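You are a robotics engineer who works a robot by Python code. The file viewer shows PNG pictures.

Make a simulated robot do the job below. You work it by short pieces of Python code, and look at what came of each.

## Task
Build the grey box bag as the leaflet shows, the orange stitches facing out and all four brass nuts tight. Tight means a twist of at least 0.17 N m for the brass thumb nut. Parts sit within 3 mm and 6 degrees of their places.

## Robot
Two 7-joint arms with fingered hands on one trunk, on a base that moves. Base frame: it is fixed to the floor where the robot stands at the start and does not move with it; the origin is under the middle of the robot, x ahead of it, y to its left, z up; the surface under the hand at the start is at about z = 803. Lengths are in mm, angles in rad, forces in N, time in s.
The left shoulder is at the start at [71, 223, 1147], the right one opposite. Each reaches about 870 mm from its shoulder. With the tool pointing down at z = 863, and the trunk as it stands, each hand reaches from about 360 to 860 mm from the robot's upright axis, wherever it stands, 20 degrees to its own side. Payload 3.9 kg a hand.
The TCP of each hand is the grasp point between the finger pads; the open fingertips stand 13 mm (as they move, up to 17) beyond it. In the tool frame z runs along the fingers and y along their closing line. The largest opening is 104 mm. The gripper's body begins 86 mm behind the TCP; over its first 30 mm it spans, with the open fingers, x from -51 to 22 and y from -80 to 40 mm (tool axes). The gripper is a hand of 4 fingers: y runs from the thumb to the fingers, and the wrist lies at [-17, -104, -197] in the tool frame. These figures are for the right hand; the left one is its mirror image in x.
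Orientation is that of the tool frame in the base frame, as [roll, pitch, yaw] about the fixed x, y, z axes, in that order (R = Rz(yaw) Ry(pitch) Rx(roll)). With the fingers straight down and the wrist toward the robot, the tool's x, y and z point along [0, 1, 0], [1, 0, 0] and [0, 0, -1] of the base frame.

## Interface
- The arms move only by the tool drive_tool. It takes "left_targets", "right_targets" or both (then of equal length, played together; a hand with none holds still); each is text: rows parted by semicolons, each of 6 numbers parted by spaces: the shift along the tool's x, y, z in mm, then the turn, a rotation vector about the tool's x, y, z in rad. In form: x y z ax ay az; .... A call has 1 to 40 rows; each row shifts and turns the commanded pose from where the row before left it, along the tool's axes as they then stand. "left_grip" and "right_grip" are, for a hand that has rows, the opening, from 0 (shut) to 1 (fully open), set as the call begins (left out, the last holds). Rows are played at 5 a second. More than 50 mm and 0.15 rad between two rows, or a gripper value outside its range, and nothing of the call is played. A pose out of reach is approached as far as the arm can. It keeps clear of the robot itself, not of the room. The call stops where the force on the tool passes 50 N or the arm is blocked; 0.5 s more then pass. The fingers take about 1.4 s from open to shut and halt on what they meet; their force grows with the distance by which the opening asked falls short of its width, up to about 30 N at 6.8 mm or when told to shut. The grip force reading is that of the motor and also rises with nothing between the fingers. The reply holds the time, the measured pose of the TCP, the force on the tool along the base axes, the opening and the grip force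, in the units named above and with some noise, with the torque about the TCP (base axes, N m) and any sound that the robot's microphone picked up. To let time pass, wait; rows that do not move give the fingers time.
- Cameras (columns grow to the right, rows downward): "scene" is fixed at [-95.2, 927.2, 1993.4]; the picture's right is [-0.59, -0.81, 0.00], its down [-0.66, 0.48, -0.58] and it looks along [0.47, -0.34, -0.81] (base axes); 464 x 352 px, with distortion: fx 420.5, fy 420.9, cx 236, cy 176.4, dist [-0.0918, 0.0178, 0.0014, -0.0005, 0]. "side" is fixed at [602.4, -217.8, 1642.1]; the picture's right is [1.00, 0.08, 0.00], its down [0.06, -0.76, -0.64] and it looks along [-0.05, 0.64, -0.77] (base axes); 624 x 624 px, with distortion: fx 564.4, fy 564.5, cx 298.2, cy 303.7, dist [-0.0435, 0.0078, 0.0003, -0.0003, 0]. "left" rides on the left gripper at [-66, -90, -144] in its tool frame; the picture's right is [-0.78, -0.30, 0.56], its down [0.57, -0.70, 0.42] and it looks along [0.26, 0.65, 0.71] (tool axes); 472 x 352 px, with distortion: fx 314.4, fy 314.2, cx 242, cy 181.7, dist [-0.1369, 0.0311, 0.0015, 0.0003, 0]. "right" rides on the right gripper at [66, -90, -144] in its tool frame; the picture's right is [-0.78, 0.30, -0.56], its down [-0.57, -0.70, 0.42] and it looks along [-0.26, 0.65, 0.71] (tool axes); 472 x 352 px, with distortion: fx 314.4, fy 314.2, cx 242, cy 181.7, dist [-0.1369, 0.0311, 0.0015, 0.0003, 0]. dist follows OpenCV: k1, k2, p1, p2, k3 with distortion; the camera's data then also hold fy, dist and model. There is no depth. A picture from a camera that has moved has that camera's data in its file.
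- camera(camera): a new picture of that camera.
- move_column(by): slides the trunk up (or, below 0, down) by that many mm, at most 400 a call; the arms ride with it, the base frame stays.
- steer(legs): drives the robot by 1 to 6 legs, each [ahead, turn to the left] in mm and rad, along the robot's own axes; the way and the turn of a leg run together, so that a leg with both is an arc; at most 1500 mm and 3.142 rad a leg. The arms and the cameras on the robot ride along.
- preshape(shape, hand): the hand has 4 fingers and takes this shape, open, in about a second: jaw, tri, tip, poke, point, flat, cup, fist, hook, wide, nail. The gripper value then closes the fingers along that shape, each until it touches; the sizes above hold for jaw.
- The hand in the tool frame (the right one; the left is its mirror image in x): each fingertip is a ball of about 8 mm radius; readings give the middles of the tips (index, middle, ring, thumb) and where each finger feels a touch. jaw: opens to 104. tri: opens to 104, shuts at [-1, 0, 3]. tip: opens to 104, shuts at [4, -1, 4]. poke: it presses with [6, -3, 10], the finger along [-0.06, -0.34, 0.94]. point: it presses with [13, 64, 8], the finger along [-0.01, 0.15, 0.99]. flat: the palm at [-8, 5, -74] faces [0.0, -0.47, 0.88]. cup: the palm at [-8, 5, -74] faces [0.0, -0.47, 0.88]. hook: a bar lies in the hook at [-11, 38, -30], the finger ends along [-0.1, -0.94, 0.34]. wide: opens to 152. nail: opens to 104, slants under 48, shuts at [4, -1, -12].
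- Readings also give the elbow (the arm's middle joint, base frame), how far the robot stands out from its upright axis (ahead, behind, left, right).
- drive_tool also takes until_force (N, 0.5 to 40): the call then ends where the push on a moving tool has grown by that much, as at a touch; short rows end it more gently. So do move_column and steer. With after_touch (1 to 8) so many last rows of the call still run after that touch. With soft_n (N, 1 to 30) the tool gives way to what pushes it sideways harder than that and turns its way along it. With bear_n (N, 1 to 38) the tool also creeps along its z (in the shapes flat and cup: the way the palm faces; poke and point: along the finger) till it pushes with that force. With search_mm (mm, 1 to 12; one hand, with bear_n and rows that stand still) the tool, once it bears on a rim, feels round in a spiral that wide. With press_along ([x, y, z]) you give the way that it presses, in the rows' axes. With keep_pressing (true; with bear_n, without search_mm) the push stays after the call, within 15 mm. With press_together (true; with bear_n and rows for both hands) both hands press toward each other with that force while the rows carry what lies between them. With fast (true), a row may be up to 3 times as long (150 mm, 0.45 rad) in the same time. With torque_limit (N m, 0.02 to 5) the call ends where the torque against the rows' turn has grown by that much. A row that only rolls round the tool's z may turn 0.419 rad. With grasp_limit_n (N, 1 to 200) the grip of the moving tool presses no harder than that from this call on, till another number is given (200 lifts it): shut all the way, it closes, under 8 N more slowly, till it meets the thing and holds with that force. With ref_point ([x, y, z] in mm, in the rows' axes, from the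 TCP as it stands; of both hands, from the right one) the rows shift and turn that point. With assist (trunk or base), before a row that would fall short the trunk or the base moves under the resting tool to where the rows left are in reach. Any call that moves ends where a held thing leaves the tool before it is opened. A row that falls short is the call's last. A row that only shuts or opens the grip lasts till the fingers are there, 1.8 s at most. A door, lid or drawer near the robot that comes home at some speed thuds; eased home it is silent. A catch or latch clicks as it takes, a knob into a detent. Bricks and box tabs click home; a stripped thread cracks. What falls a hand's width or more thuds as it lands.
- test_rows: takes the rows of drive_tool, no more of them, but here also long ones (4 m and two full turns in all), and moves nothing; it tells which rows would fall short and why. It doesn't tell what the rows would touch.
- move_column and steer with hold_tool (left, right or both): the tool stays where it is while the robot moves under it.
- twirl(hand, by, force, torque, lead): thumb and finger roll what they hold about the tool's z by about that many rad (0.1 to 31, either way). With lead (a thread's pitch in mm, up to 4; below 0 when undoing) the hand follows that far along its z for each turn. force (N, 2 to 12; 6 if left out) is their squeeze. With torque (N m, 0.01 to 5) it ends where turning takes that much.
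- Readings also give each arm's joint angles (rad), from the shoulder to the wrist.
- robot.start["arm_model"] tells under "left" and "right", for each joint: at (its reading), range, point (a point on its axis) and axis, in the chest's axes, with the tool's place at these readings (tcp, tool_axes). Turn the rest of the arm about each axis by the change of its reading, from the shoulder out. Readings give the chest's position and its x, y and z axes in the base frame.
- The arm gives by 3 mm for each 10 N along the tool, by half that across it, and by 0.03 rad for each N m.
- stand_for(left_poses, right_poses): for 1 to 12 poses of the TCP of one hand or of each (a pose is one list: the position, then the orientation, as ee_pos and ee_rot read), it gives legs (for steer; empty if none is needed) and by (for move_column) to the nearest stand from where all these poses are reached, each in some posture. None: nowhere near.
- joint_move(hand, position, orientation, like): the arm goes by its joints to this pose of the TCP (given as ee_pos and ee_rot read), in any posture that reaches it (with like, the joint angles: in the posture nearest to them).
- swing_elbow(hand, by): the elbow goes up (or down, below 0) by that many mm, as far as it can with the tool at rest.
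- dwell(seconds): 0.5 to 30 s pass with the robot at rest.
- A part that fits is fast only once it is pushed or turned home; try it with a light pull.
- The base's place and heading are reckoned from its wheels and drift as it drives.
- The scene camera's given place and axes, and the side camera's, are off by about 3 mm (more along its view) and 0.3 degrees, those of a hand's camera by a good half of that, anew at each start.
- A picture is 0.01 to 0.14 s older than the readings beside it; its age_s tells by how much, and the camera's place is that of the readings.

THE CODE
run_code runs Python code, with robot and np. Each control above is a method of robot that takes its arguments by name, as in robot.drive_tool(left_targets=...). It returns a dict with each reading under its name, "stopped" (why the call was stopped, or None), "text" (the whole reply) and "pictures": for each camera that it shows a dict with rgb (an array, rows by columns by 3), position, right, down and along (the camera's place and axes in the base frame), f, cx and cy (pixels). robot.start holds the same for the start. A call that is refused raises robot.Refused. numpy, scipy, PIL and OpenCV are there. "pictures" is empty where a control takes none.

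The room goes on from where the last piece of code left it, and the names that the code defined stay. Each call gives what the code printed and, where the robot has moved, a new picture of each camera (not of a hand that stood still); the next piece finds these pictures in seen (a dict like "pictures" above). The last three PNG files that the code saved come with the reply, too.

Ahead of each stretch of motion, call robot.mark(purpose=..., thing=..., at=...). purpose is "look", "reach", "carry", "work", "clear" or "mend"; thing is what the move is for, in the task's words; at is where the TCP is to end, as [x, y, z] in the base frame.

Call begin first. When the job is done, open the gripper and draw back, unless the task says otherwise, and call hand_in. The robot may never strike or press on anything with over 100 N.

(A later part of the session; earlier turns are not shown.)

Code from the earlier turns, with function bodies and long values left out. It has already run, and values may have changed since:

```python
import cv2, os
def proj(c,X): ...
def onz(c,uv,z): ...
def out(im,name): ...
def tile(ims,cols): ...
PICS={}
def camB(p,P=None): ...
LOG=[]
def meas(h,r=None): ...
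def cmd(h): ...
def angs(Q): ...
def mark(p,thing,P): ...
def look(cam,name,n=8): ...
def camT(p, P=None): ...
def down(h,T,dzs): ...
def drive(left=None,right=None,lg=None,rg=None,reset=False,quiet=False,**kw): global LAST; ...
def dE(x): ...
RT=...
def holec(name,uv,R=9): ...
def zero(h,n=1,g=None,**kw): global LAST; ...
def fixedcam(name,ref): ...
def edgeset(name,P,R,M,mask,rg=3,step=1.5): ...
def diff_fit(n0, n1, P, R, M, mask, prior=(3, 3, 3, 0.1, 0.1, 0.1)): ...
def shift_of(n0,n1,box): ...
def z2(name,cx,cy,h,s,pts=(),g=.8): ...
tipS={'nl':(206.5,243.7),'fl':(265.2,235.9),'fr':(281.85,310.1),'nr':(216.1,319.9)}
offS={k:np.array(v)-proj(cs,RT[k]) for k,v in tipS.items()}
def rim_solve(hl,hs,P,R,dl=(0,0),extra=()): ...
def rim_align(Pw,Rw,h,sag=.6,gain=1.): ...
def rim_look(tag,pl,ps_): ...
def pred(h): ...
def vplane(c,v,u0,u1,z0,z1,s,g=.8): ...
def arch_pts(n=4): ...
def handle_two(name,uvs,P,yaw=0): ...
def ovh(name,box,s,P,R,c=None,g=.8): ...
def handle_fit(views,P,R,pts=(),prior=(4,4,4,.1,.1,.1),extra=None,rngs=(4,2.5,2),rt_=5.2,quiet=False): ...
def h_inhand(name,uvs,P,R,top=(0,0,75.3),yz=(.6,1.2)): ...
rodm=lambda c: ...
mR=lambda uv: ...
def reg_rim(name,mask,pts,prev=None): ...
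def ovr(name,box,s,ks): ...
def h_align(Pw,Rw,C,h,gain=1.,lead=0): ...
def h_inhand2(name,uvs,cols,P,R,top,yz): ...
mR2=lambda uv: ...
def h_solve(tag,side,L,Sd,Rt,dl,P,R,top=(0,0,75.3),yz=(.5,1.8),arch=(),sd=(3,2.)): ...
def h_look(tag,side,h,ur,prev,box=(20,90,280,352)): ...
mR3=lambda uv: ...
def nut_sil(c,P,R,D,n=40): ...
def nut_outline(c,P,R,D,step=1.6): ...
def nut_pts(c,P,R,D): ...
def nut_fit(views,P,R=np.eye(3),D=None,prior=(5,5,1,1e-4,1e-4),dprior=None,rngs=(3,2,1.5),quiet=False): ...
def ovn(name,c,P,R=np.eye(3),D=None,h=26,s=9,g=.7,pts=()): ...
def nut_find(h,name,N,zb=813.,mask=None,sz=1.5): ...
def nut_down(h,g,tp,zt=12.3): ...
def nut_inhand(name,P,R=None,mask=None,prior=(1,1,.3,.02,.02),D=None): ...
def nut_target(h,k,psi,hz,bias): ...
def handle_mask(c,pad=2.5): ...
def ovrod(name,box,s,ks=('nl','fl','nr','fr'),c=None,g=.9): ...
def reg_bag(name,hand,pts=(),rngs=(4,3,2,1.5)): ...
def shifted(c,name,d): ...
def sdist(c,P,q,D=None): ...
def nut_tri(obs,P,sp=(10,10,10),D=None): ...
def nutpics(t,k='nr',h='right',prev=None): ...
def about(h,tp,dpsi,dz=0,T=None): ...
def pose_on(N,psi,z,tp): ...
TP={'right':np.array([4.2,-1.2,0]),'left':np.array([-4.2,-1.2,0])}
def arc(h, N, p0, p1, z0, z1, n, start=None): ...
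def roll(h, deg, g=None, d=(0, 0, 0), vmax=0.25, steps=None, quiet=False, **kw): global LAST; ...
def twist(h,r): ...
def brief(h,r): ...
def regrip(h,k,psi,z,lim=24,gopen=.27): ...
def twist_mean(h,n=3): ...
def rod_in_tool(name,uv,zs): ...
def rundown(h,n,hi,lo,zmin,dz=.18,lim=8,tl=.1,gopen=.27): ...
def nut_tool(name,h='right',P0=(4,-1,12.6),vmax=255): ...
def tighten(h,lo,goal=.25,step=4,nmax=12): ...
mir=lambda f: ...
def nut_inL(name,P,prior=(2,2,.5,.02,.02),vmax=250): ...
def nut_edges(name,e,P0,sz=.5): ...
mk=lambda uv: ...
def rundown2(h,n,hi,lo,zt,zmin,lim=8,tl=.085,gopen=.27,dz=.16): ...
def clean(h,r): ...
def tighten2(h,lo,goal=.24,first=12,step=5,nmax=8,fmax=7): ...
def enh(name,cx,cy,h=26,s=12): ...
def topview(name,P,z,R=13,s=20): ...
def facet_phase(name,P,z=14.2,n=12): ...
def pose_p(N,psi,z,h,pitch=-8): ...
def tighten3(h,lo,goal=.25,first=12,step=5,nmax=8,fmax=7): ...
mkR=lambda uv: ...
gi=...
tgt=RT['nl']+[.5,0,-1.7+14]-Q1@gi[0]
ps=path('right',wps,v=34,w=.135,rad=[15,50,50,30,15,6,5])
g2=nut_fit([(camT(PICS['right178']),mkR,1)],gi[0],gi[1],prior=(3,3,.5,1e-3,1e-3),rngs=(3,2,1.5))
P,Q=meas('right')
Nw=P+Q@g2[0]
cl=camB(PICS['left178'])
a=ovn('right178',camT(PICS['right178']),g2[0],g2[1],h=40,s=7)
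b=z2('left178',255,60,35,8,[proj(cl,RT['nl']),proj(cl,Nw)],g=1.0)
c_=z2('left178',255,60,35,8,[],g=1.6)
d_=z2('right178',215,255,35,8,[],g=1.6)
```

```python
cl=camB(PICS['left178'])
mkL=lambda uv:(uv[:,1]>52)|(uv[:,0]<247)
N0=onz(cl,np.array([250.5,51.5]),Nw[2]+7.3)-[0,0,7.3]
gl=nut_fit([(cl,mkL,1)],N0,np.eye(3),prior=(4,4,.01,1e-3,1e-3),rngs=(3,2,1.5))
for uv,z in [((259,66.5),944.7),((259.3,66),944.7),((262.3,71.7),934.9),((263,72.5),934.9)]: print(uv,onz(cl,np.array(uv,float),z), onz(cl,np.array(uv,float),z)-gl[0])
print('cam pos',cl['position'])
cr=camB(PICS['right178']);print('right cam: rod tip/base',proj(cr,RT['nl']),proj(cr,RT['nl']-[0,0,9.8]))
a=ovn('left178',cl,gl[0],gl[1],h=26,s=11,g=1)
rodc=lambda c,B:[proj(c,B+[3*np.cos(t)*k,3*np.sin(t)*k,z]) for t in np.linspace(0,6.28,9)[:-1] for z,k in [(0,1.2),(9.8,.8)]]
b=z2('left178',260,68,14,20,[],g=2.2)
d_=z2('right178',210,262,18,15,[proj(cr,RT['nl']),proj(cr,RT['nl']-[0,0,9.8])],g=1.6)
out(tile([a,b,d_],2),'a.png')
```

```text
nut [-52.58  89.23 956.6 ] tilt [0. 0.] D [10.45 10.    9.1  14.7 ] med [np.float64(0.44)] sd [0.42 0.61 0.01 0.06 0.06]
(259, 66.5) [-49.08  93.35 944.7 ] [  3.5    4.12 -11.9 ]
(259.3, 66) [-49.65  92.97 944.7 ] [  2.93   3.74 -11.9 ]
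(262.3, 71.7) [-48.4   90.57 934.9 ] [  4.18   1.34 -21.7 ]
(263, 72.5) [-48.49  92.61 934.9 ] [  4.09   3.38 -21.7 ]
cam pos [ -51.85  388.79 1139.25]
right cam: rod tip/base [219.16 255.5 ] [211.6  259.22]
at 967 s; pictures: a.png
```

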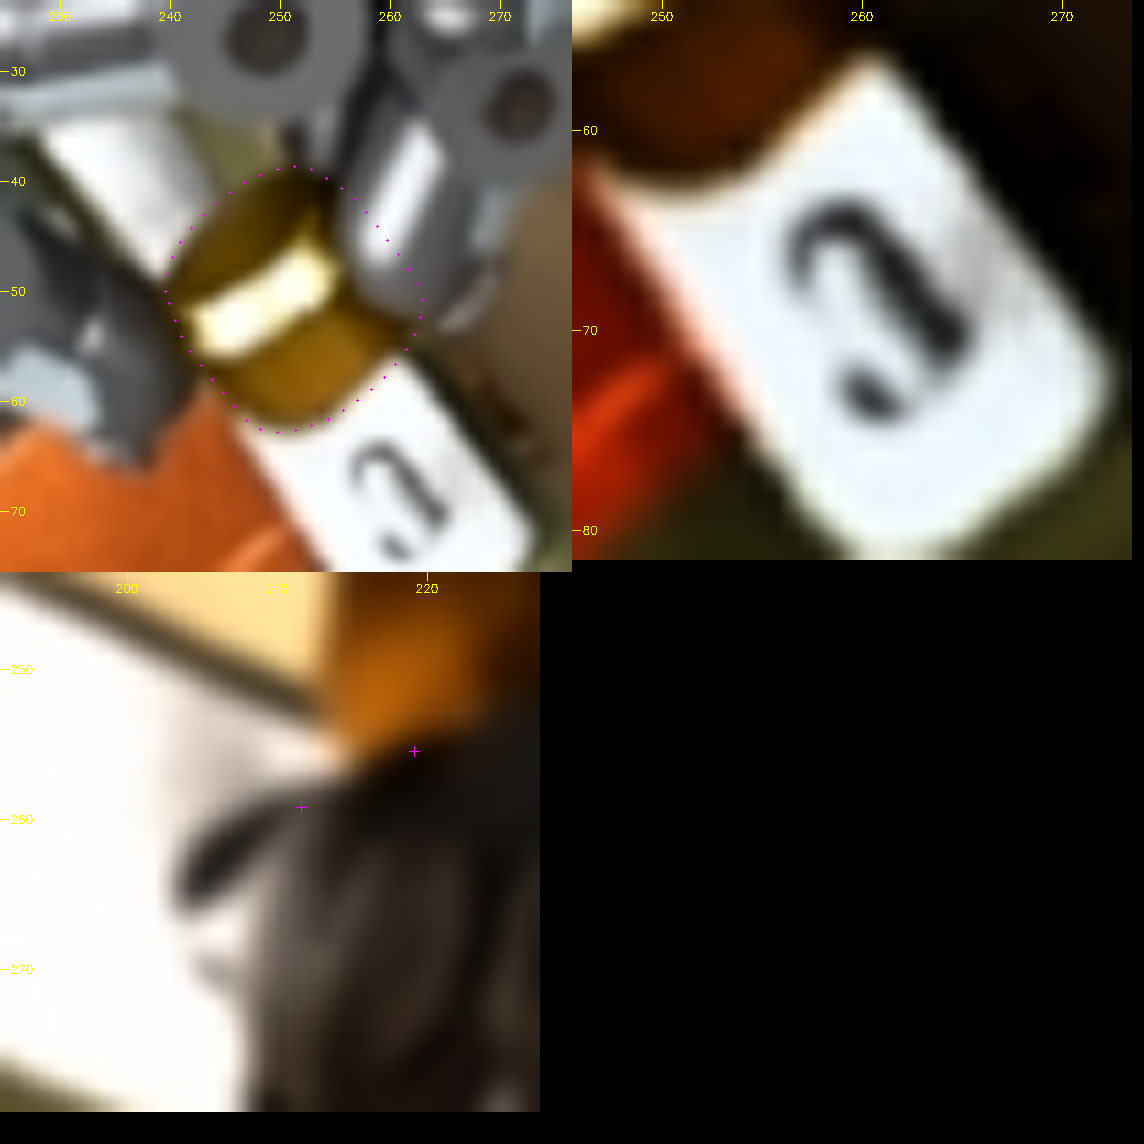

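```python
cr=camB(PICS['right178'])
for uv in [(207,265),(208,264.5),(206.5,266)]:
    p=onz(cr,np.array(uv,float),934.9);print(uv,p,p-Nw)
print('cam pos',cr['position'])
# foot edges, arch leg in right cam
print([k for k in PICS if k.startswith('side')][-30:])
for box in [(200,295,295,375),(330,130,520,390),(190,400,300,540)]:
    for n0 in ['side177','side176','side170','side160','side150','side140']:
        if n0 in PICS:
            try: print(box,n0,shift_of(n0,'side178',box))
            except Exception as e: print(n0,'fail')
ims=[]
def rodpts(c,B):
    return [proj(c,B+[r*np.cos(t),r*np.sin(t),z]) for t in np.linspace(0,6.283,13)[:-1] for z,r in [(0,3.3),(9.8,2.5)]]
def dots(name,c,pts,cx,cy,h,s,g):
    im=z2(name,cx,cy,h,s,[],g)
    for q in (np.array(pts)-[cx,cy]+h+.5)*s-.5: cv2.circle(im,(int(round(q[0])),int(round(q[1]))),2,(255,0,255),-1)
    return im
for B in [np.array([-49,91,934.9]),np.array([-52.6,89.1,934.9])]:
    ims+= [dots('right178',cr,rodpts(cr,B),210,262,18,15,1.6),dots('left178',cl,rodpts(cl,B),260,68,14,19,2)]
out(tile(ims,2),'a.png')
```

```text
(207, 265) [-49.41  86.66 934.9 ] [  3.18  -2.45 -21.7 ]
(208, 264.5) [-50.    87.25 934.9 ] [  2.59  -1.85 -21.7 ]
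(206.5, 266) [-48.65  86.5  934.9 ] [  3.94  -2.61 -21.7 ]
cam pos [  25.37    8.49 1112.74]
['side137', 'side139', 'side140', 'side141', 'side142', 'side143', 'side144', 'side145', 'side147', 'side148', 'side149', 'side150', 'side152', 'side153', 'side154', 'side155', 'side156', 'side157', 'side159', 'side160', 'side163', 'side164', 'side165', 'side166', 'side169', 'side170', 'side173', 'side175', 'side176', 'side178']
(200, 295, 295, 375) side176 (array([-0.04,  0.03], dtype=float32), 0.876661402191399)
(200, 295, 295, 375) side170 (array([0.07, 0.03], dtype=float32), 0.708958876801955)
(200, 295, 295, 375) side160 (array([0.03, 0.12], dtype=float32), 0.7084385535086422)
(200, 295, 295, 375) side150 (array([0.01, 0.12], dtype=float32), 0.7047991193361468)
(200, 295, 295, 375) side140 (array([-0.36,  0.4 ], dtype=float32), 0.8175958600130586)
(330, 130, 520, 390) side176 (array([-0.02, -0.03], dtype=float32), 0.8978265882800252)
(330, 130, 520, 390) side170 (array([-0.02, -0.01], dtype=float32), 0.9013726192022139)
(330, 130, 520, 390) side160 (array([-0.01, -0.01], dtype=float32), 0.8996827634626203)
(330, 130, 520, 390) side150 (array([0.  , 0.01], dtype=float32), 0.9006685000954773)
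(330, 130, 520, 390) side140 (array([-0.01,  0.09], dtype=float32), 0.9969768434244559)
(190, 400, 300, 540) side176 (array([-0.06, -0.  ], dtype=float32), 0.3496612438147553)
(190, 400, 300, 540) side170 (array([-0.01,  0.03], dtype=float32), 0.6254037016933944)
(190, 400, 300, 540) side160 (array([-0.03,  0.06], dtype=float32), 0.613798686007706)
(190, 400, 300, 540) side150 (array([-0.02,  0.12], dtype=float32), 0.6338402162879319)
(190, 400, 300, 540) side140 (array([-0.04,  0.14], dtype=float32), 0.9901166873255515)
at 967 s; pictures: a.png
```

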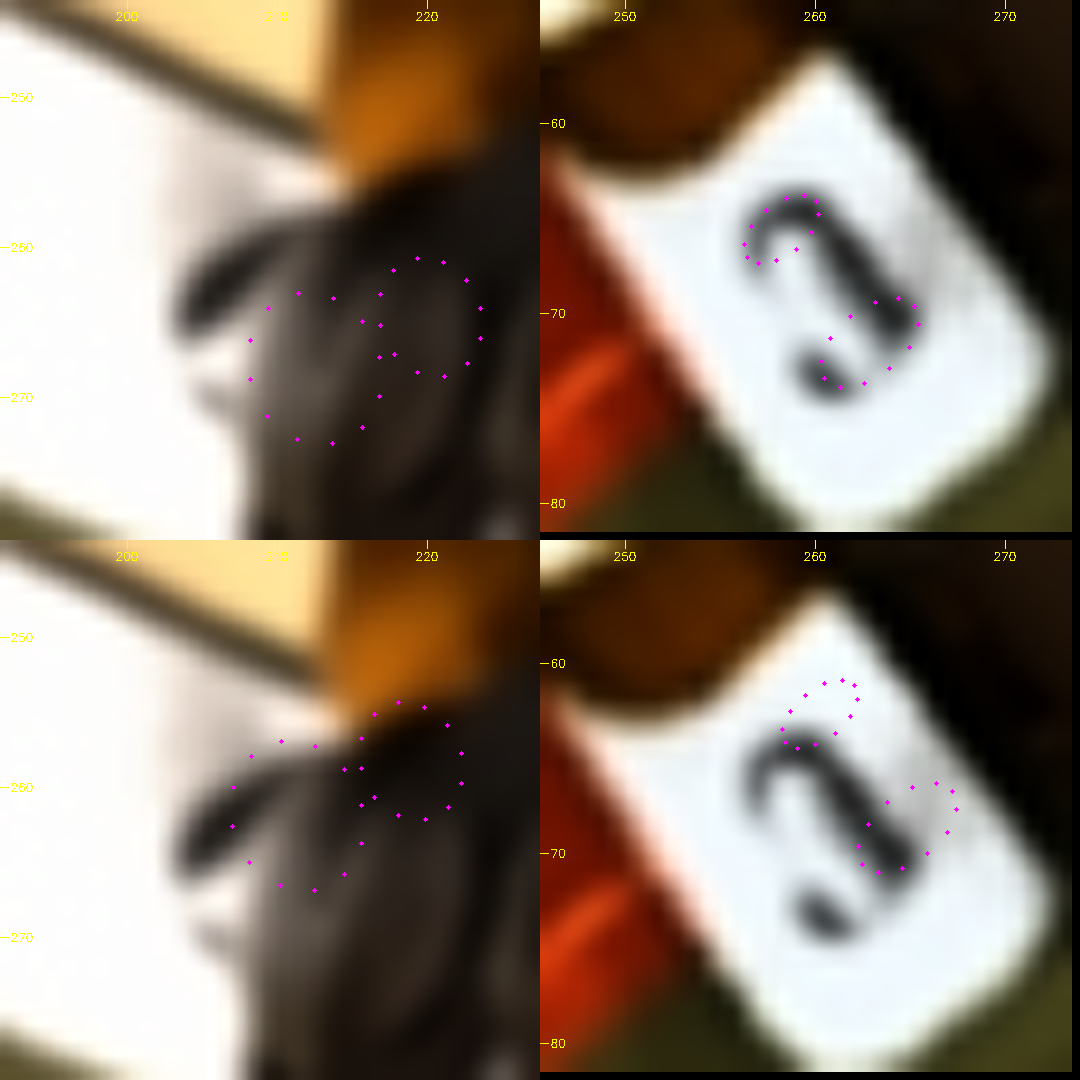

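```python
P,Q=cmd('right'); T1=(P+[2.8,-1.0,-9],Q)
mark('carry','brass nut',T1[0]-[0,0,10])
r=drive(right=[(P+[1.6,-.6,-3.5],Q),(P+[2.8,-1.0,-7],Q),T1])
for c in ['right','left']: look(c,c+'179')
g2=nut_fit([(camT(PICS['right179']),mkR,1)],g2[0],g2[1],prior=(3,3,.5,1e-3,1e-3),rngs=(3,2,1.5))
P,Q=meas('right'); Nw=P+Q@g2[0]; print('nut world',Nw)
cl=camB(PICS['left179']);cr=camB(PICS['right179'])
N0=Nw.copy()
gl=nut_fit([(cl,lambda uv:(uv[:,1]>57)|(uv[:,0]<248),1)],N0,np.eye(3),prior=(4,4,.01,1e-3,1e-3),rngs=(3,2,1.5))
B=np.array([Nw[0],Nw[1],932.6]);Bl=np.array([gl[0][0],gl[0][1],932.6])
out(tile([dots('right179',cr,rodpts(cr,B),215,258,18,15,1.6),dots('left179',cl,rodpts(cl,Bl),258,66,14,19,2),ovn('left179',cl,gl[0],gl[1],h=26,s=10,g=1),z2('right179',215,250,45,6,[],1.2)],2),'a.png')
```

```text
R t 968.2 P [-51.7  83.9 959.9] ang [171.89  -0.11   0.21] dP [ 0.1 -1.6 -0.6] dR [ 0.08 -0.22 -0.11] F [ 0.2  0.7 -1.2] M [ 0.    0.01 -0.02] w 13.2 g 5.6 
   q [1.119, 0.157, -1.241, 1.375, 1.737, -1.588, -1.648] elb [ -92. -231. 1217.] tips [[8.1, 13.0, 3.4], [-11.0, 14.1, 4.3], [-30.2, -4.5, -64.0], [0.7, -16.9, 2.6]]
   >> right_touch: [[3.4, 8.4, 3.9], [-9.7, 9.9, 3.2], -, [-2.0, -10.5, 3.3]]
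   >> right joints allow a turn about the tool's z of: [3.316, -1.745]
nut [-3.37 -0.76 12.54] tilt [0. 0.] D [10.45 10.    9.1  14.7 ] med [np.float64(0.18)] sd [0.27 0.51 0.49 0.06 0.06]
nut world [-50.47  87.15 947.37]
nut [-50.56  86.67 947.37] tilt [0. 0.] D [10.45 10.    9.1  14.7 ] med [np.float64(0.48)] sd [0.48 0.6  0.01 0.06 0.06]
at 968 s; pictures: scene, right, side, a.png
```

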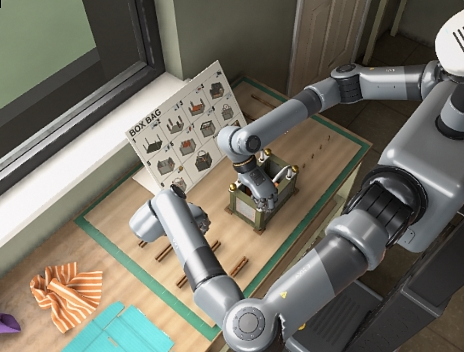

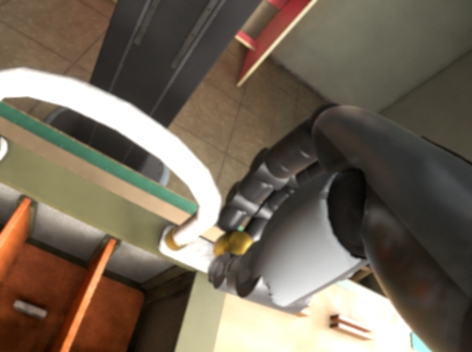

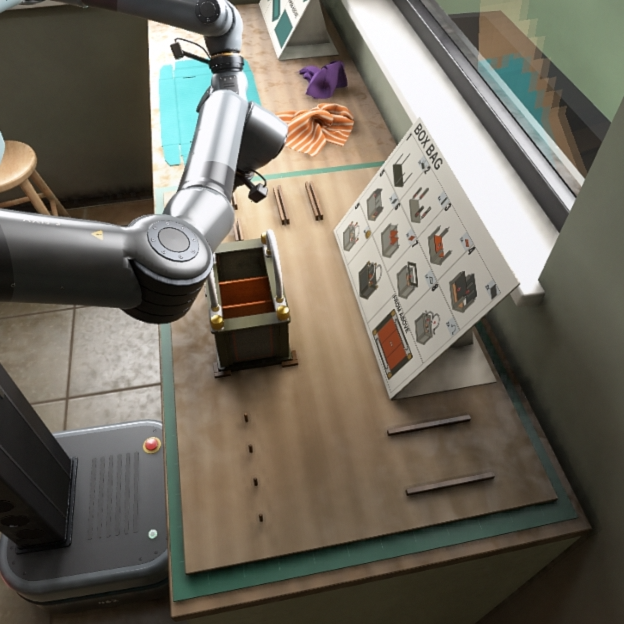

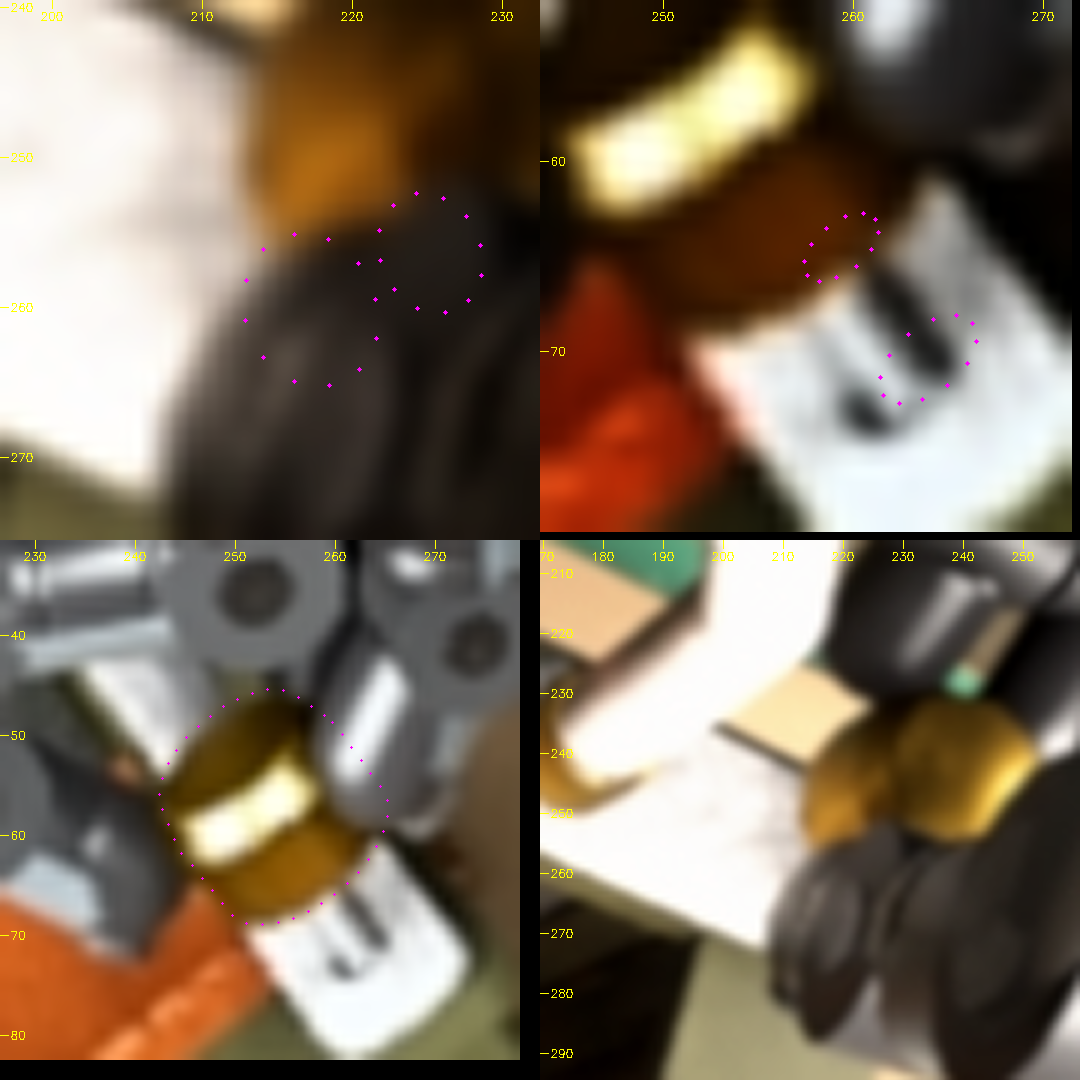

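```python
P,Q=cmd('right'); T=(P+[1.1,1.1,0],Q)
r=drive(right=down('right',T,[1.5,3,4.5,6,7.5,9,10,11,12,13,14,15]),until_force=2.5)
for c in ['right','left']: look(c,c+'180')
g3=nut_fit([(camT(PICS['right180']),mkR,1)],g2[0],g2[1],prior=(3,3,.5,1e-3,1e-3),rngs=(3,2,1.5))
P,Q=meas('right'); Nw=P+Q@g3[0]; print('nut world',Nw)
out(tile([z2('left180',258,66,26,10,[],1.2),z2('right180',215,250,45,6,[],1.2)],2),'a.png')
```

```text
R t 970.5 P [-51.1  83.9 949.8] ang [171.89  -0.11   0.09] dP [-0.4 -2.7  0. ] dR [ 0.1  -0.11 -0.11] F [ 0.5 -1.1  0.5] M [0.03 0.02 0.02] w 11.0 g 6.8 
   q [1.11, 0.14, -1.25, 1.34, 1.724, -1.58, -1.67] elb [ -97. -225. 1211.] tips [[8.5, 10.8, 4.1], [-11.3, 12.9, 4.4], [-30.2, -4.5, -64.0], [1.1, -15.7, 3.2]]
   >> right_touch: [[4.2, 9.1, 4.0], [-7.7, 10.2, 6.6], -, [-0.8, -10.2, 1.8]]
   >> right joints allow a turn about the tool's z of: [3.316, -1.745]
   >> stopped in row 9 (right hand): the force on the tool changed by as much as was asked; the commanded pose now lies on the row's line, as far along as the tool got
nut [-4.05 -0.41 12.51] tilt [0. 0.] D [10.45 10.    9.1  14.7 ] med [np.float64(0.25)] sd [0.28 0.5  0.49 0.06 0.06]
nut world [-50.11  87.91 937.3 ]
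at 971 s; pictures: scene, right, side, a.png
```

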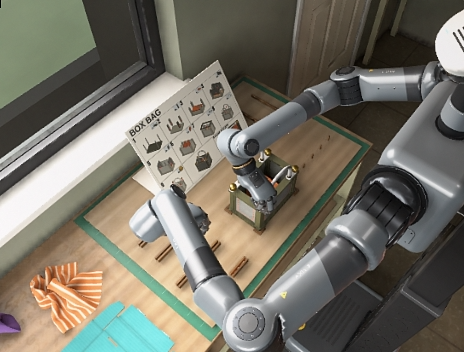

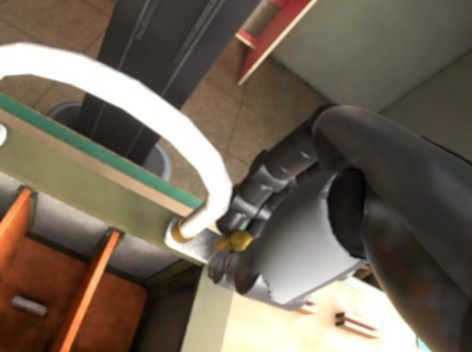

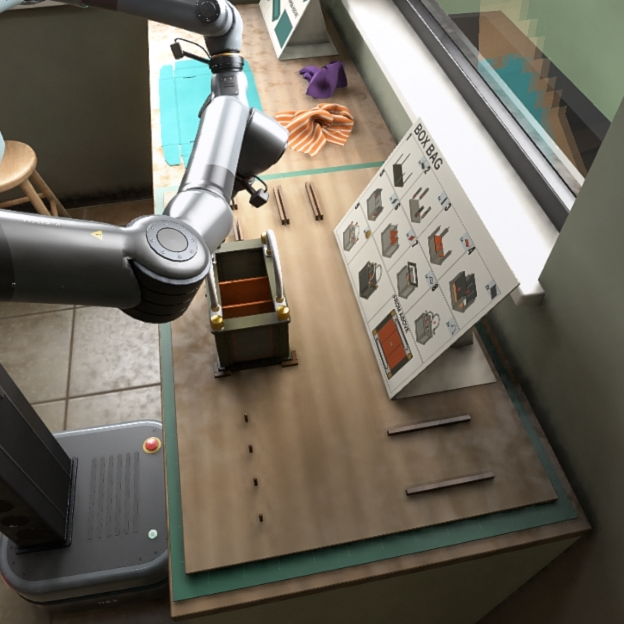

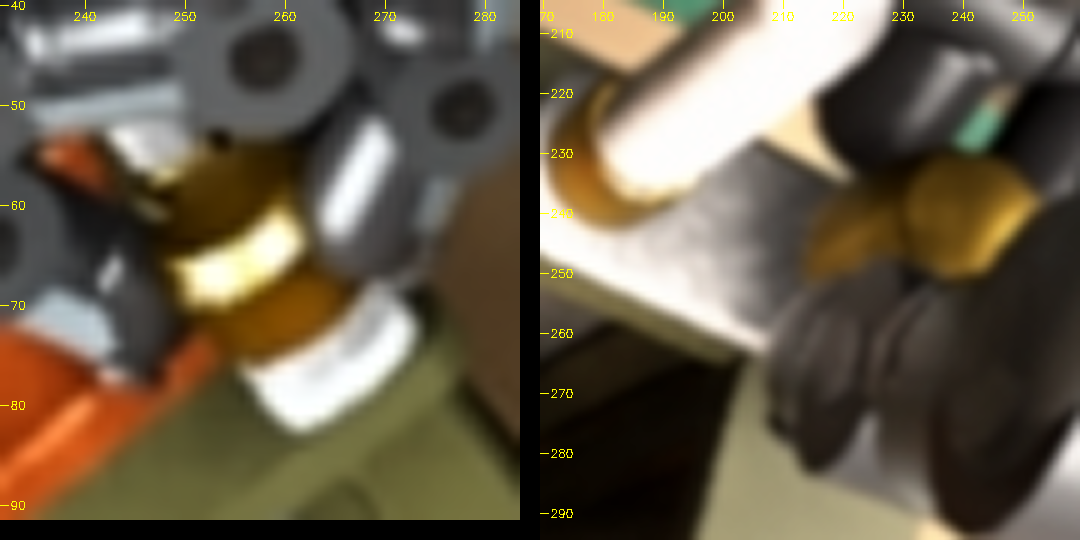

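```python
for i,r in enumerate(LOG):
    if r.get('stopped') and 'changed by as much' in r['stopped'] and r['time']>550:
        for j in range(i-1,min(i+4,len(LOG))):
            q=LOG[j]
            for h in ['right','left']:
                if q.get(h+'_touch') and any(t is not None for t in q[h+'_touch']):
                    print(j,h,end=' ');brief(h,q)
        print()
cl=camB(PICS['left180'])
gl=nut_fit([(cl,lambda uv:(uv[:,1]>64)|(uv[:,0]<252),1)],Nw,np.eye(3),prior=(4,4,.01,.1,.1),rngs=(3,2,1.5))
g4=nut_fit([(camT(PICS['right180']),mkR,1)],g3[0],g3[1],prior=(3,3,.5,.1,.1),rngs=(3,2,1.5))
out(tile([ovn('left180',cl,gl[0],gl[1],h=26,s=10,g=1),ovn('right180',camT(PICS['right180']),g4[0],g4[1],h=30,s=9,g=1)],2),'a.png')
```

```text
214 right 560.9 axis [ 139.6 -343.9  824.8] ang [15.1  0.   0. ] F [-0.3 -0.   0.7] Mz 0.01 twist 0.01 w 35.8 g 0.1 tips [8.8, 23.6, 3.6] [0.1, -27.1, 3.2] [None, None, None, [4.0, -30.0, 13.5]] stopped in row 4 (right hand): the force on the tool changed by as much as was asked; the commanded pose now lies on the row's line, as far along as the tool got []
215 right 562.6 axis [ 139.7 -343.9  824.7] ang [15.1  0.   0. ] F [0.3 0.6 0.3] Mz 0.00 twist -0.00 w 17.8 g 8.3 tips [7.9, 15.0, 4.0] [-1.3, -16.6, 1.8] [[7.4, 10.4, 3.8], None, None, [0.0, -10.3, 1.1]]  []
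216 right 565.7 axis [ 61.3 -91.5 962. ] ang [25.  -0.1  0.1] F [-0.6  0.7 -0.5] Mz 0.00 twist -0.00 w 15.4 g 8.0 tips [7.9, 15.0, 4.0] [1.2, -16.7, 2.9] [[6.3, 9.7, 2.4], None, None, [2.8, -10.9, 2.1]]  []
217 right 568.6 axis [ 57.9 -91.2 950.5] ang [25.  -0.1  0. ] F [ 1.3 -1.1  1. ] Mz 0.05 twist 0.05 w 17.3 g 8.2 tips [7.9, 15.0, 4.0] [0.2, -18.0, 2.5] [[5.8, 10.1, 2.3], None, None, [1.8, -11.0, 2.3]] stopped in row 10 (right hand): the force on the tool changed by as much as was asked; the commanded pose now lies on the row's line, as far along as the tool got []

216 right 565.7 axis [ 61.3 -91.5 962. ] ang [25.  -0.1  0.1] F [-0.6  0.7 -0.5] Mz 0.00 twist -0.00 w 15.4 g 8.0 tips [7.9, 15.0, 4.0] [1.2, -16.7, 2.9] [[6.3, 9.7, 2.4], None, None, [2.8, -10.9, 2.1]]  []
217 right 568.6 axis [ 57.9 -91.2 950.5] ang [25.  -0.1  0. ] F [ 1.3 -1.1  1. ] Mz 0.05 twist 0.05 w 17.3 g 8.2 tips [7.9, 15.0, 4.0] [0.2, -18.0, 2.5] [[5.8, 10.1, 2.3], None, None, [1.8, -11.0, 2.3]] stopped in row 10 (right hand): the force on the tool changed by as much as was asked; the commanded pose now lies on the row's line, as far along as the tool got []
218 right 570.6 axis [ 49.8 -91.1 949.1] ang [-50.   -0.1  -0.3] F [ 0.6 -0.5  0.5] Mz 0.03 twist 0.03 w 17.7 g 8.3 tips [7.9, 15.0, 4.0] [0.6, -15.9, 1.2] [[6.1, 11.4, 3.0], None, None, [2.0, -10.6, 0.3]]  []
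220 right 576.0 axis [ 50.2 -93.6 948.7] ang [-50.    0.    0.1] F [0.5 1.1 0. ] Mz 0.02 twist 0.02 w 19.5 g 6.2 tips [8.4, 14.3, 4.1] [0.4, -19.6, 1.6] [[7.1, 9.1, 3.6], None, None, [0.7, -12.1, 2.5]]  []

312 left 742.5 axis [ 56.4  90.  962.2] ang [-5.1 -0.8  7.7] F [-1.2  0.3 -0.9] Mz 0.00 twist -0.00 w 13.3 g 7.7 tips [-7.7, 16.0, 4.0] [0.2, -13.8, 2.8] [[-5.6, 10.9, 3.3], [6.8, 8.6, 5.7], None, [-0.1, -8.4, 5.3]]  []
313 left 744.6 axis [ 54.9  90.9 951.3] ang [-5.1 -0.8  7.7] F [-0.4 -0.7  0.5] Mz 0.02 twist 0.02 w 13.9 g 8.0 tips [-8.0, 16.3, 3.4] [1.1, -14.3, 1.4] [[-5.7, 11.8, 4.2], [7.8, 8.9, 5.9], None, [-0.3, -6.8, 4.7]] stopped in row 8 (left hand): the force on the tool changed by as much as was asked; the commanded pose now lies on the row's line, as far along as the tool got []
314 left 745.9 axis [ 55.9  91.2 950.3] ang [-27.1  -1.    7.7] F [ 0.3 -0.2  1. ] Mz 0.04 twist 0.04 w 14.0 g 7.0 tips [-8.0, 16.4, 3.8] [1.1, -14.3, 1.4] [[-5.5, 12.2, 3.4], [6.7, 9.0, 6.3], None, [-0.8, -7.8, 5.3]]  []
316 left 752.6 axis [ 54.2  89.9 951.2] ang [-26.3   0.   -0.4] F [-0.4  1.3  3.6] Mz 0.01 twist 0.01 w 15.0 g 8.1 tips [-8.0, 17.0, 3.2] [0.3, -14.4, 4.0] [[-4.4, 11.4, 5.0], [6.4, 10.6, 5.7], None, [1.7, -8.7, 5.1]]  []

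431 right 959.7 axis [ 224.6 -291.7  824.7] ang [-8.   0.  -0.2] F [-0.   0.6  1.1] Mz -0.01 twist -0.01 w 34.9 g 0.0 tips [8.7, 24.4, 4.2] [0.6, -25.0, 2.3] [None, None, None, [3.9, -29.8, 12.9]] stopped in row 4 (right hand): the force on the tool changed by as much as was asked; the commanded pose now lies on the row's line, as far along as the tool got []
432 right 961.2 axis [ 224.6 -291.9  824.9] ang [-8.   0.  -0.2] F [-1.1 -0.5  1.3] Mz -0.02 twist -0.02 w 15.3 g 5.3 tips [8.2, 13.2, 3.7] [0.7, -16.9, 2.6] [[4.6, 8.7, 2.9], [-8.2, 10.3, 2.3], None, [-0.5, -12.9, 5.2]]  []
433 right 967.3 axis [-54.5  87.1 969.1] ang [171.9  -0.1   0.1] F [ 0.1  0.5 -1. ] Mz -0.01 twist -0.01 w 13.3 g 6.0 tips [8.1, 13.0, 3.4] [0.7, -16.9, 2.6] [[3.9, 7.7, 4.1], [-9.3, 10.1, 2.3], None, [-1.8, -9.9, 2.0]]  []
434 right 968.2 axis [-52.6  85.2 959.9] ang [171.9  -0.1   0.2] F [ 0.2  0.7 -1.2] Mz -0.02 twist -0.02 w 13.2 g 5.6 tips [8.1, 13.0, 3.4] [0.7, -16.9, 2.6] [[3.4, 8.4, 3.9], [-9.7, 9.9, 3.2], None, [-2.0, -10.5, 3.3]]  []

434 right 968.2 axis [-52.6  85.2 959.9] ang [171.9  -0.1   0.2] F [ 0.2  0.7 -1.2] Mz -0.02 twist -0.02 w 13.2 g 5.6 tips [8.1, 13.0, 3.4] [0.7, -16.9, 2.6] [[3.4, 8.4, 3.9], [-9.7, 9.9, 3.2], None, [-2.0, -10.5, 3.3]]  []
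435 right 970.5 axis [-51.9  85.3 949.8] ang [171.9  -0.1   0.1] F [ 0.5 -1.1  0.5] Mz 0.02 twist 0.02 w 11.0 g 6.8 tips [8.5, 10.8, 4.1] [1.1, -15.7, 3.2] [[4.2, 9.1, 4.0], [-7.7, 10.2, 6.6], None, [-0.8, -10.2, 1.8]] stopped in row 9 (right hand): the force on the tool changed by as much as was asked; the commanded pose now lies on the row's line, as far along as the tool got []

nut [-50.14  86.92 937.3 ] tilt [-0.06 -0.08] D [10.45 10.    9.1  14.7 ] med [np.float64(0.38)] sd [0.67 0.92 0.01 4.11 4.48]
nut [-4.16 -0.52 12.51] tilt [0.62 1.39] D [10.45 10.    9.1  14.7 ] med [np.float64(0.22)] sd [0.38 0.8  0.5  5.01 3.84]
at 971 s; pictures: a.png
```

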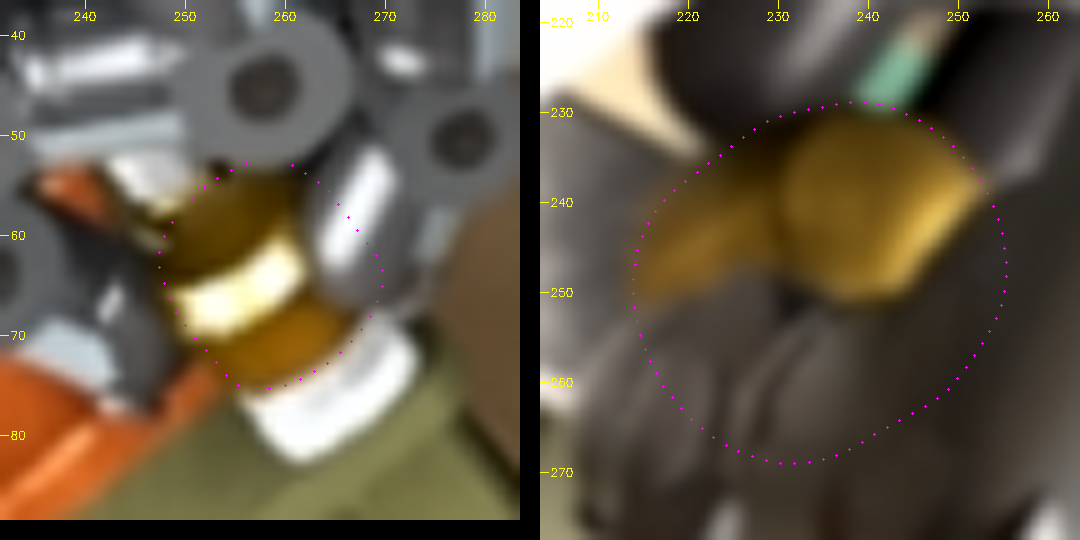

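```python
mark('work','brass nut',cmd('right')[0]-[0,0,4])
TP0=TP['right'].copy(); TP['right']=np.array([-3.6,0,0.])
r=roll('right',38,d=(0,0,.5),torque_limit=.085)
TP['right']=TP0
look('right','right181')
g5=nut_fit([(camT(PICS['right181']),mkR,1)],g3[0],g3[1],prior=(3,3,.5,1e-3,1e-3),rngs=(3,2,1.5))
P,Q=meas('right'); print(P,P+Q@g5[0],cmd('right')[0])
```

```text
971.7 axis [-50.4  87.4 949.6] ang [134.1  -0.3  -0.1] F [-0.9 -0.7 -0.4] Mz 0.04 twist 0.04 w 12.0 g 5.5 tips [7.6, 10.8, 2.6] [-1.7, -15.0, 3.7] [[4.2, 8.0, 3.4], [-9.5, 9.5, 3.4], None, [-2.6, -9.7, 2.1]]  []
nut [-5.42 -1.   12.5 ] tilt [-0. -0.] D [10.45 10.    9.1  14.7 ] med [np.float64(0.64)] sd [0.58 0.65 0.5  0.06 0.06]
[-52.93  84.85 949.6 ] [-48.32  87.98 937.12] [-52.83  87.67 949.3 ]
at 972 s; pictures: scene, right, side
```

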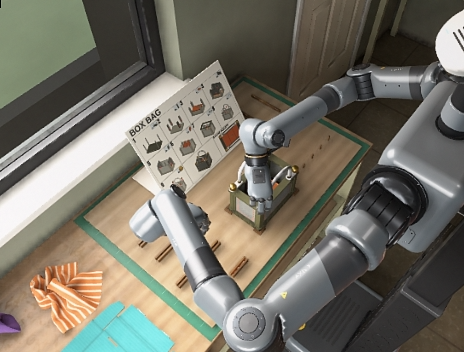

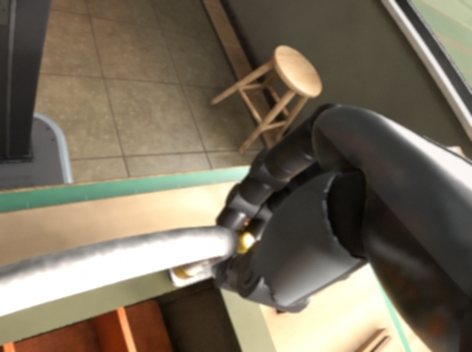

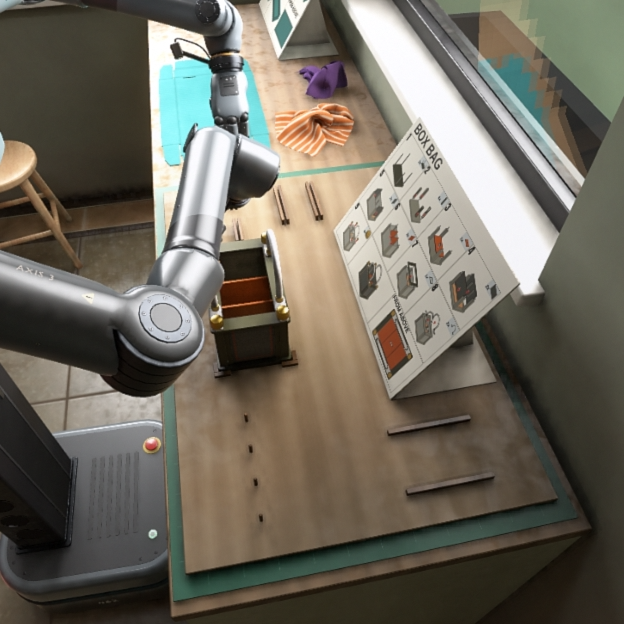

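```python
r=roll('right',-71,g=.27,d=(-2.5,-1.0,0),vmax=.3)
look('right','right182');look('left','left182')
r=roll('right',71,g=0,d=(0,0,.16),grasp_limit_n=8,torque_limit=.085)
cr=camT(PICS['right182'])
g6=nut_fit([(cr,mkR,1)],np.array([-1.5,.5,12.5]),g3[1],prior=(3,3,.5,1e-3,1e-3),rngs=(3,2,1.5))
out(tile([ovn('right182',cr,g6[0],g6[1],h=40,s=7,g=1),z2('left182',258,66,35,8,[],1.1)],2),'a.png')
```

```text
974.6 axis [-49.7  89.2 950.1] ang [-154.8    0.2    0.1] F [ 0.  -0.2 -0.2] Mz -0.02 twist -0.02 w 26.9 g 0.1 tips [8.9, 23.1, 4.0] [-0.2, -23.2, 3.6] None  []
977.3 axis [-49.8  88.5 949.2] ang [133.7  -0.2   0.2] F [-0.3 -1.3  0.5] Mz 0.04 twist 0.04 w 14.0 g 7.8 tips [7.6, 13.8, 4.8] [-0.2, -15.6, 2.5] [[5.0, 10.4, 3.8], [-7.1, 9.9, 2.5], None, [-0.5, -9.9, 1.1]]  []
nut [-0.99  0.83 12.5 ] tilt [0. 0.] D [10.45 10.    9.1  14.7 ] med [np.float64(0.27)] sd [0.27 0.58 0.5  0.06 0.06]
at 977 s; pictures: scene, side, a.png
```

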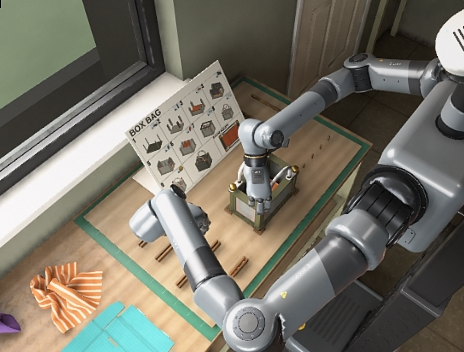

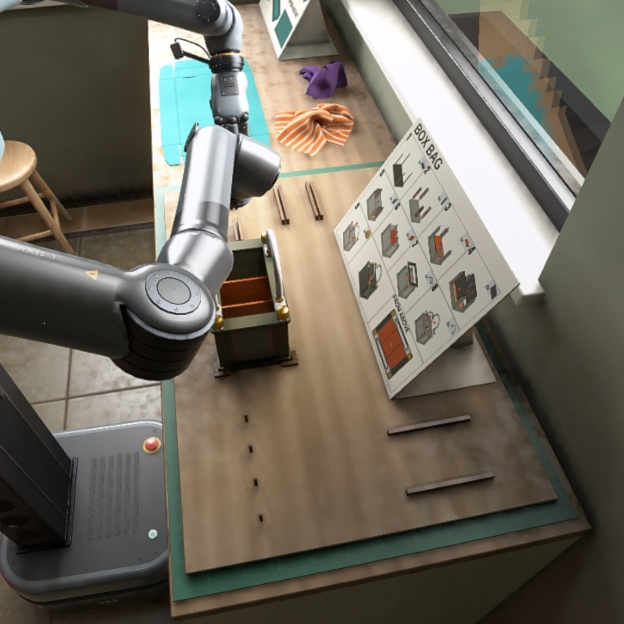

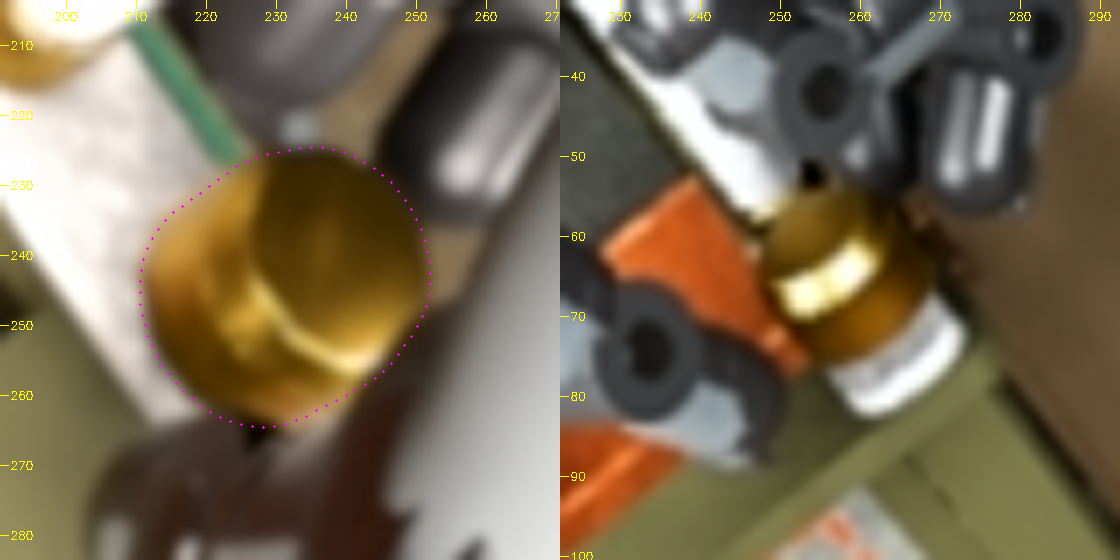

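```python
n0=len(LOG); zt=949.45
res,zt=rundown2('right',10,205,134,zt,946.4); print(res,zt)
look('left','left183')
cl=camB(PICS['left183'])
out(tile([z2('left182',258,66,30,9,[],1.1),z2('left183',258,66,30,9,[],1.1)],2),'a.png')
```

```text
982.2 axis [-51.7  88.5 950.2] ang [134.2  -0.1   0.1] F [-1.4  1.5  0.2] Mz 0.03 twist 0.03 w 14.1 g 8.3 tips [8.7, 12.9, 4.5] [-0.4, -17.0, 2.0] [[4.9, 7.9, 3.3], [-8.9, 8.7, 4.1], None, [-1.4, -10.4, 1.2]]  []
987.2 axis [-51.3  89.  948.1] ang [134.   -0.1   0.3] F [-1.7  0.4  0. ] Mz 0.03 twist 0.03 w 12.3 g 6.0 tips [7.4, 13.8, 4.2] [-0.8, -17.5, 2.6] [[5.8, 10.1, 4.5], [-7.7, 8.4, 3.4], None, [-0.1, -10.0, 1.7]]  []
992.2 axis [-51.1  88.4 947.7] ang [133.9  -0.2   0. ] F [0.5 0.8 0.5] Mz 0.01 twist 0.01 w 15.7 g 5.3 tips [8.2, 14.7, 3.8] [-0.4, -15.6, 1.6] [[5.1, 10.3, 3.1], [-7.4, 10.1, 2.3], None, [-0.1, -10.2, 0.4]]  []
997.2 axis [-51.4  88.1 948.2] ang [133.9   0.1   0. ] F [ 1.  -0.5  0.4] Mz 0.00 twist 0.00 w 15.4 g 8.2 tips [8.0, 15.0, 4.2] [0.0, -15.7, 1.5] [[6.4, 10.4, 2.9], [-9.6, 8.9, 2.9], None, [-0.6, -9.2, 1.8]]  []
1002.8 axis [-50.6  88.3 949.3] ang [133.8  -0.1   0.2] F [-1.5 -0.9 -0.2] Mz 0.04 twist 0.04 w 13.9 g 8.2 tips [6.7, 14.1, 4.0] [0.1, -16.1, 2.6] [[4.5, 10.3, 3.3], [-7.4, 10.1, 3.3], None, [0.1, -9.7, 0.6]]  []
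1008.1 axis [-51.1  88.2 948.1] ang [133.8  -0.1   0.3] F [-0.8  0.4  0.4] Mz -0.02 twist -0.02 w 15.2 g 7.1 tips [8.2, 14.2, 4.0] [-1.3, -17.1, 2.7] [[6.3, 8.8, 4.3], [-9.2, 9.1, 3.1], None, [-1.7, -10.1, 2.0]]  []
1013.6 axis [-50.4  89.6 946.7] ang [134.3   0.    0. ] F [-1.3  1.1  0.2] Mz 0.05 twist 0.05 w 13.1 g 5.2 tips [7.5, 13.2, 3.4] [-0.6, -16.5, 2.9] [[4.7, 8.9, 4.2], [-7.2, 9.8, 4.4], None, [-1.8, -9.8, 0.9]]  []
1019.8 axis [-51.7  89.6 948.2] ang [134.1  -0.2  -0. ] F [ 1.1  1.3 -0.2] Mz 0.01 twist 0.01 w 17.0 g 6.0 tips [7.6, 14.1, 2.9] [0.0, -18.3, 2.0] [[5.9, 8.8, 0.9], [-8.5, 7.4, 4.2], None, [-0.7, -11.4, 1.9]]  []
1025.3 axis [-51.1  89.2 947.2] ang [134.    0.   -0.1] F [-0.2  0.6 -0.3] Mz 0.03 twist 0.03 w 12.7 g 8.2 tips [7.8, 13.9, 3.7] [-0.5, -16.2, 3.0] [[4.8, 10.3, 3.7], [-7.4, 9.5, 2.4], None, [-1.6, -9.8, 1.2]]  []
1030.3 axis [-50.6  89.6 946.9] ang [134.2  -0.1   0.3] F [ 1.2 -1.3 -0.2] Mz 0.04 twist 0.04 w 15.4 g 8.1 tips [8.1, 16.0, 3.6] [0.0, -16.2, 3.1] [[4.5, 11.1, 2.2], [-5.5, 10.0, 2.5], None, [0.6, -8.2, 1.9]]  []
more 947.8500000000004
at 1030 s; pictures: scene, side, a.png
```

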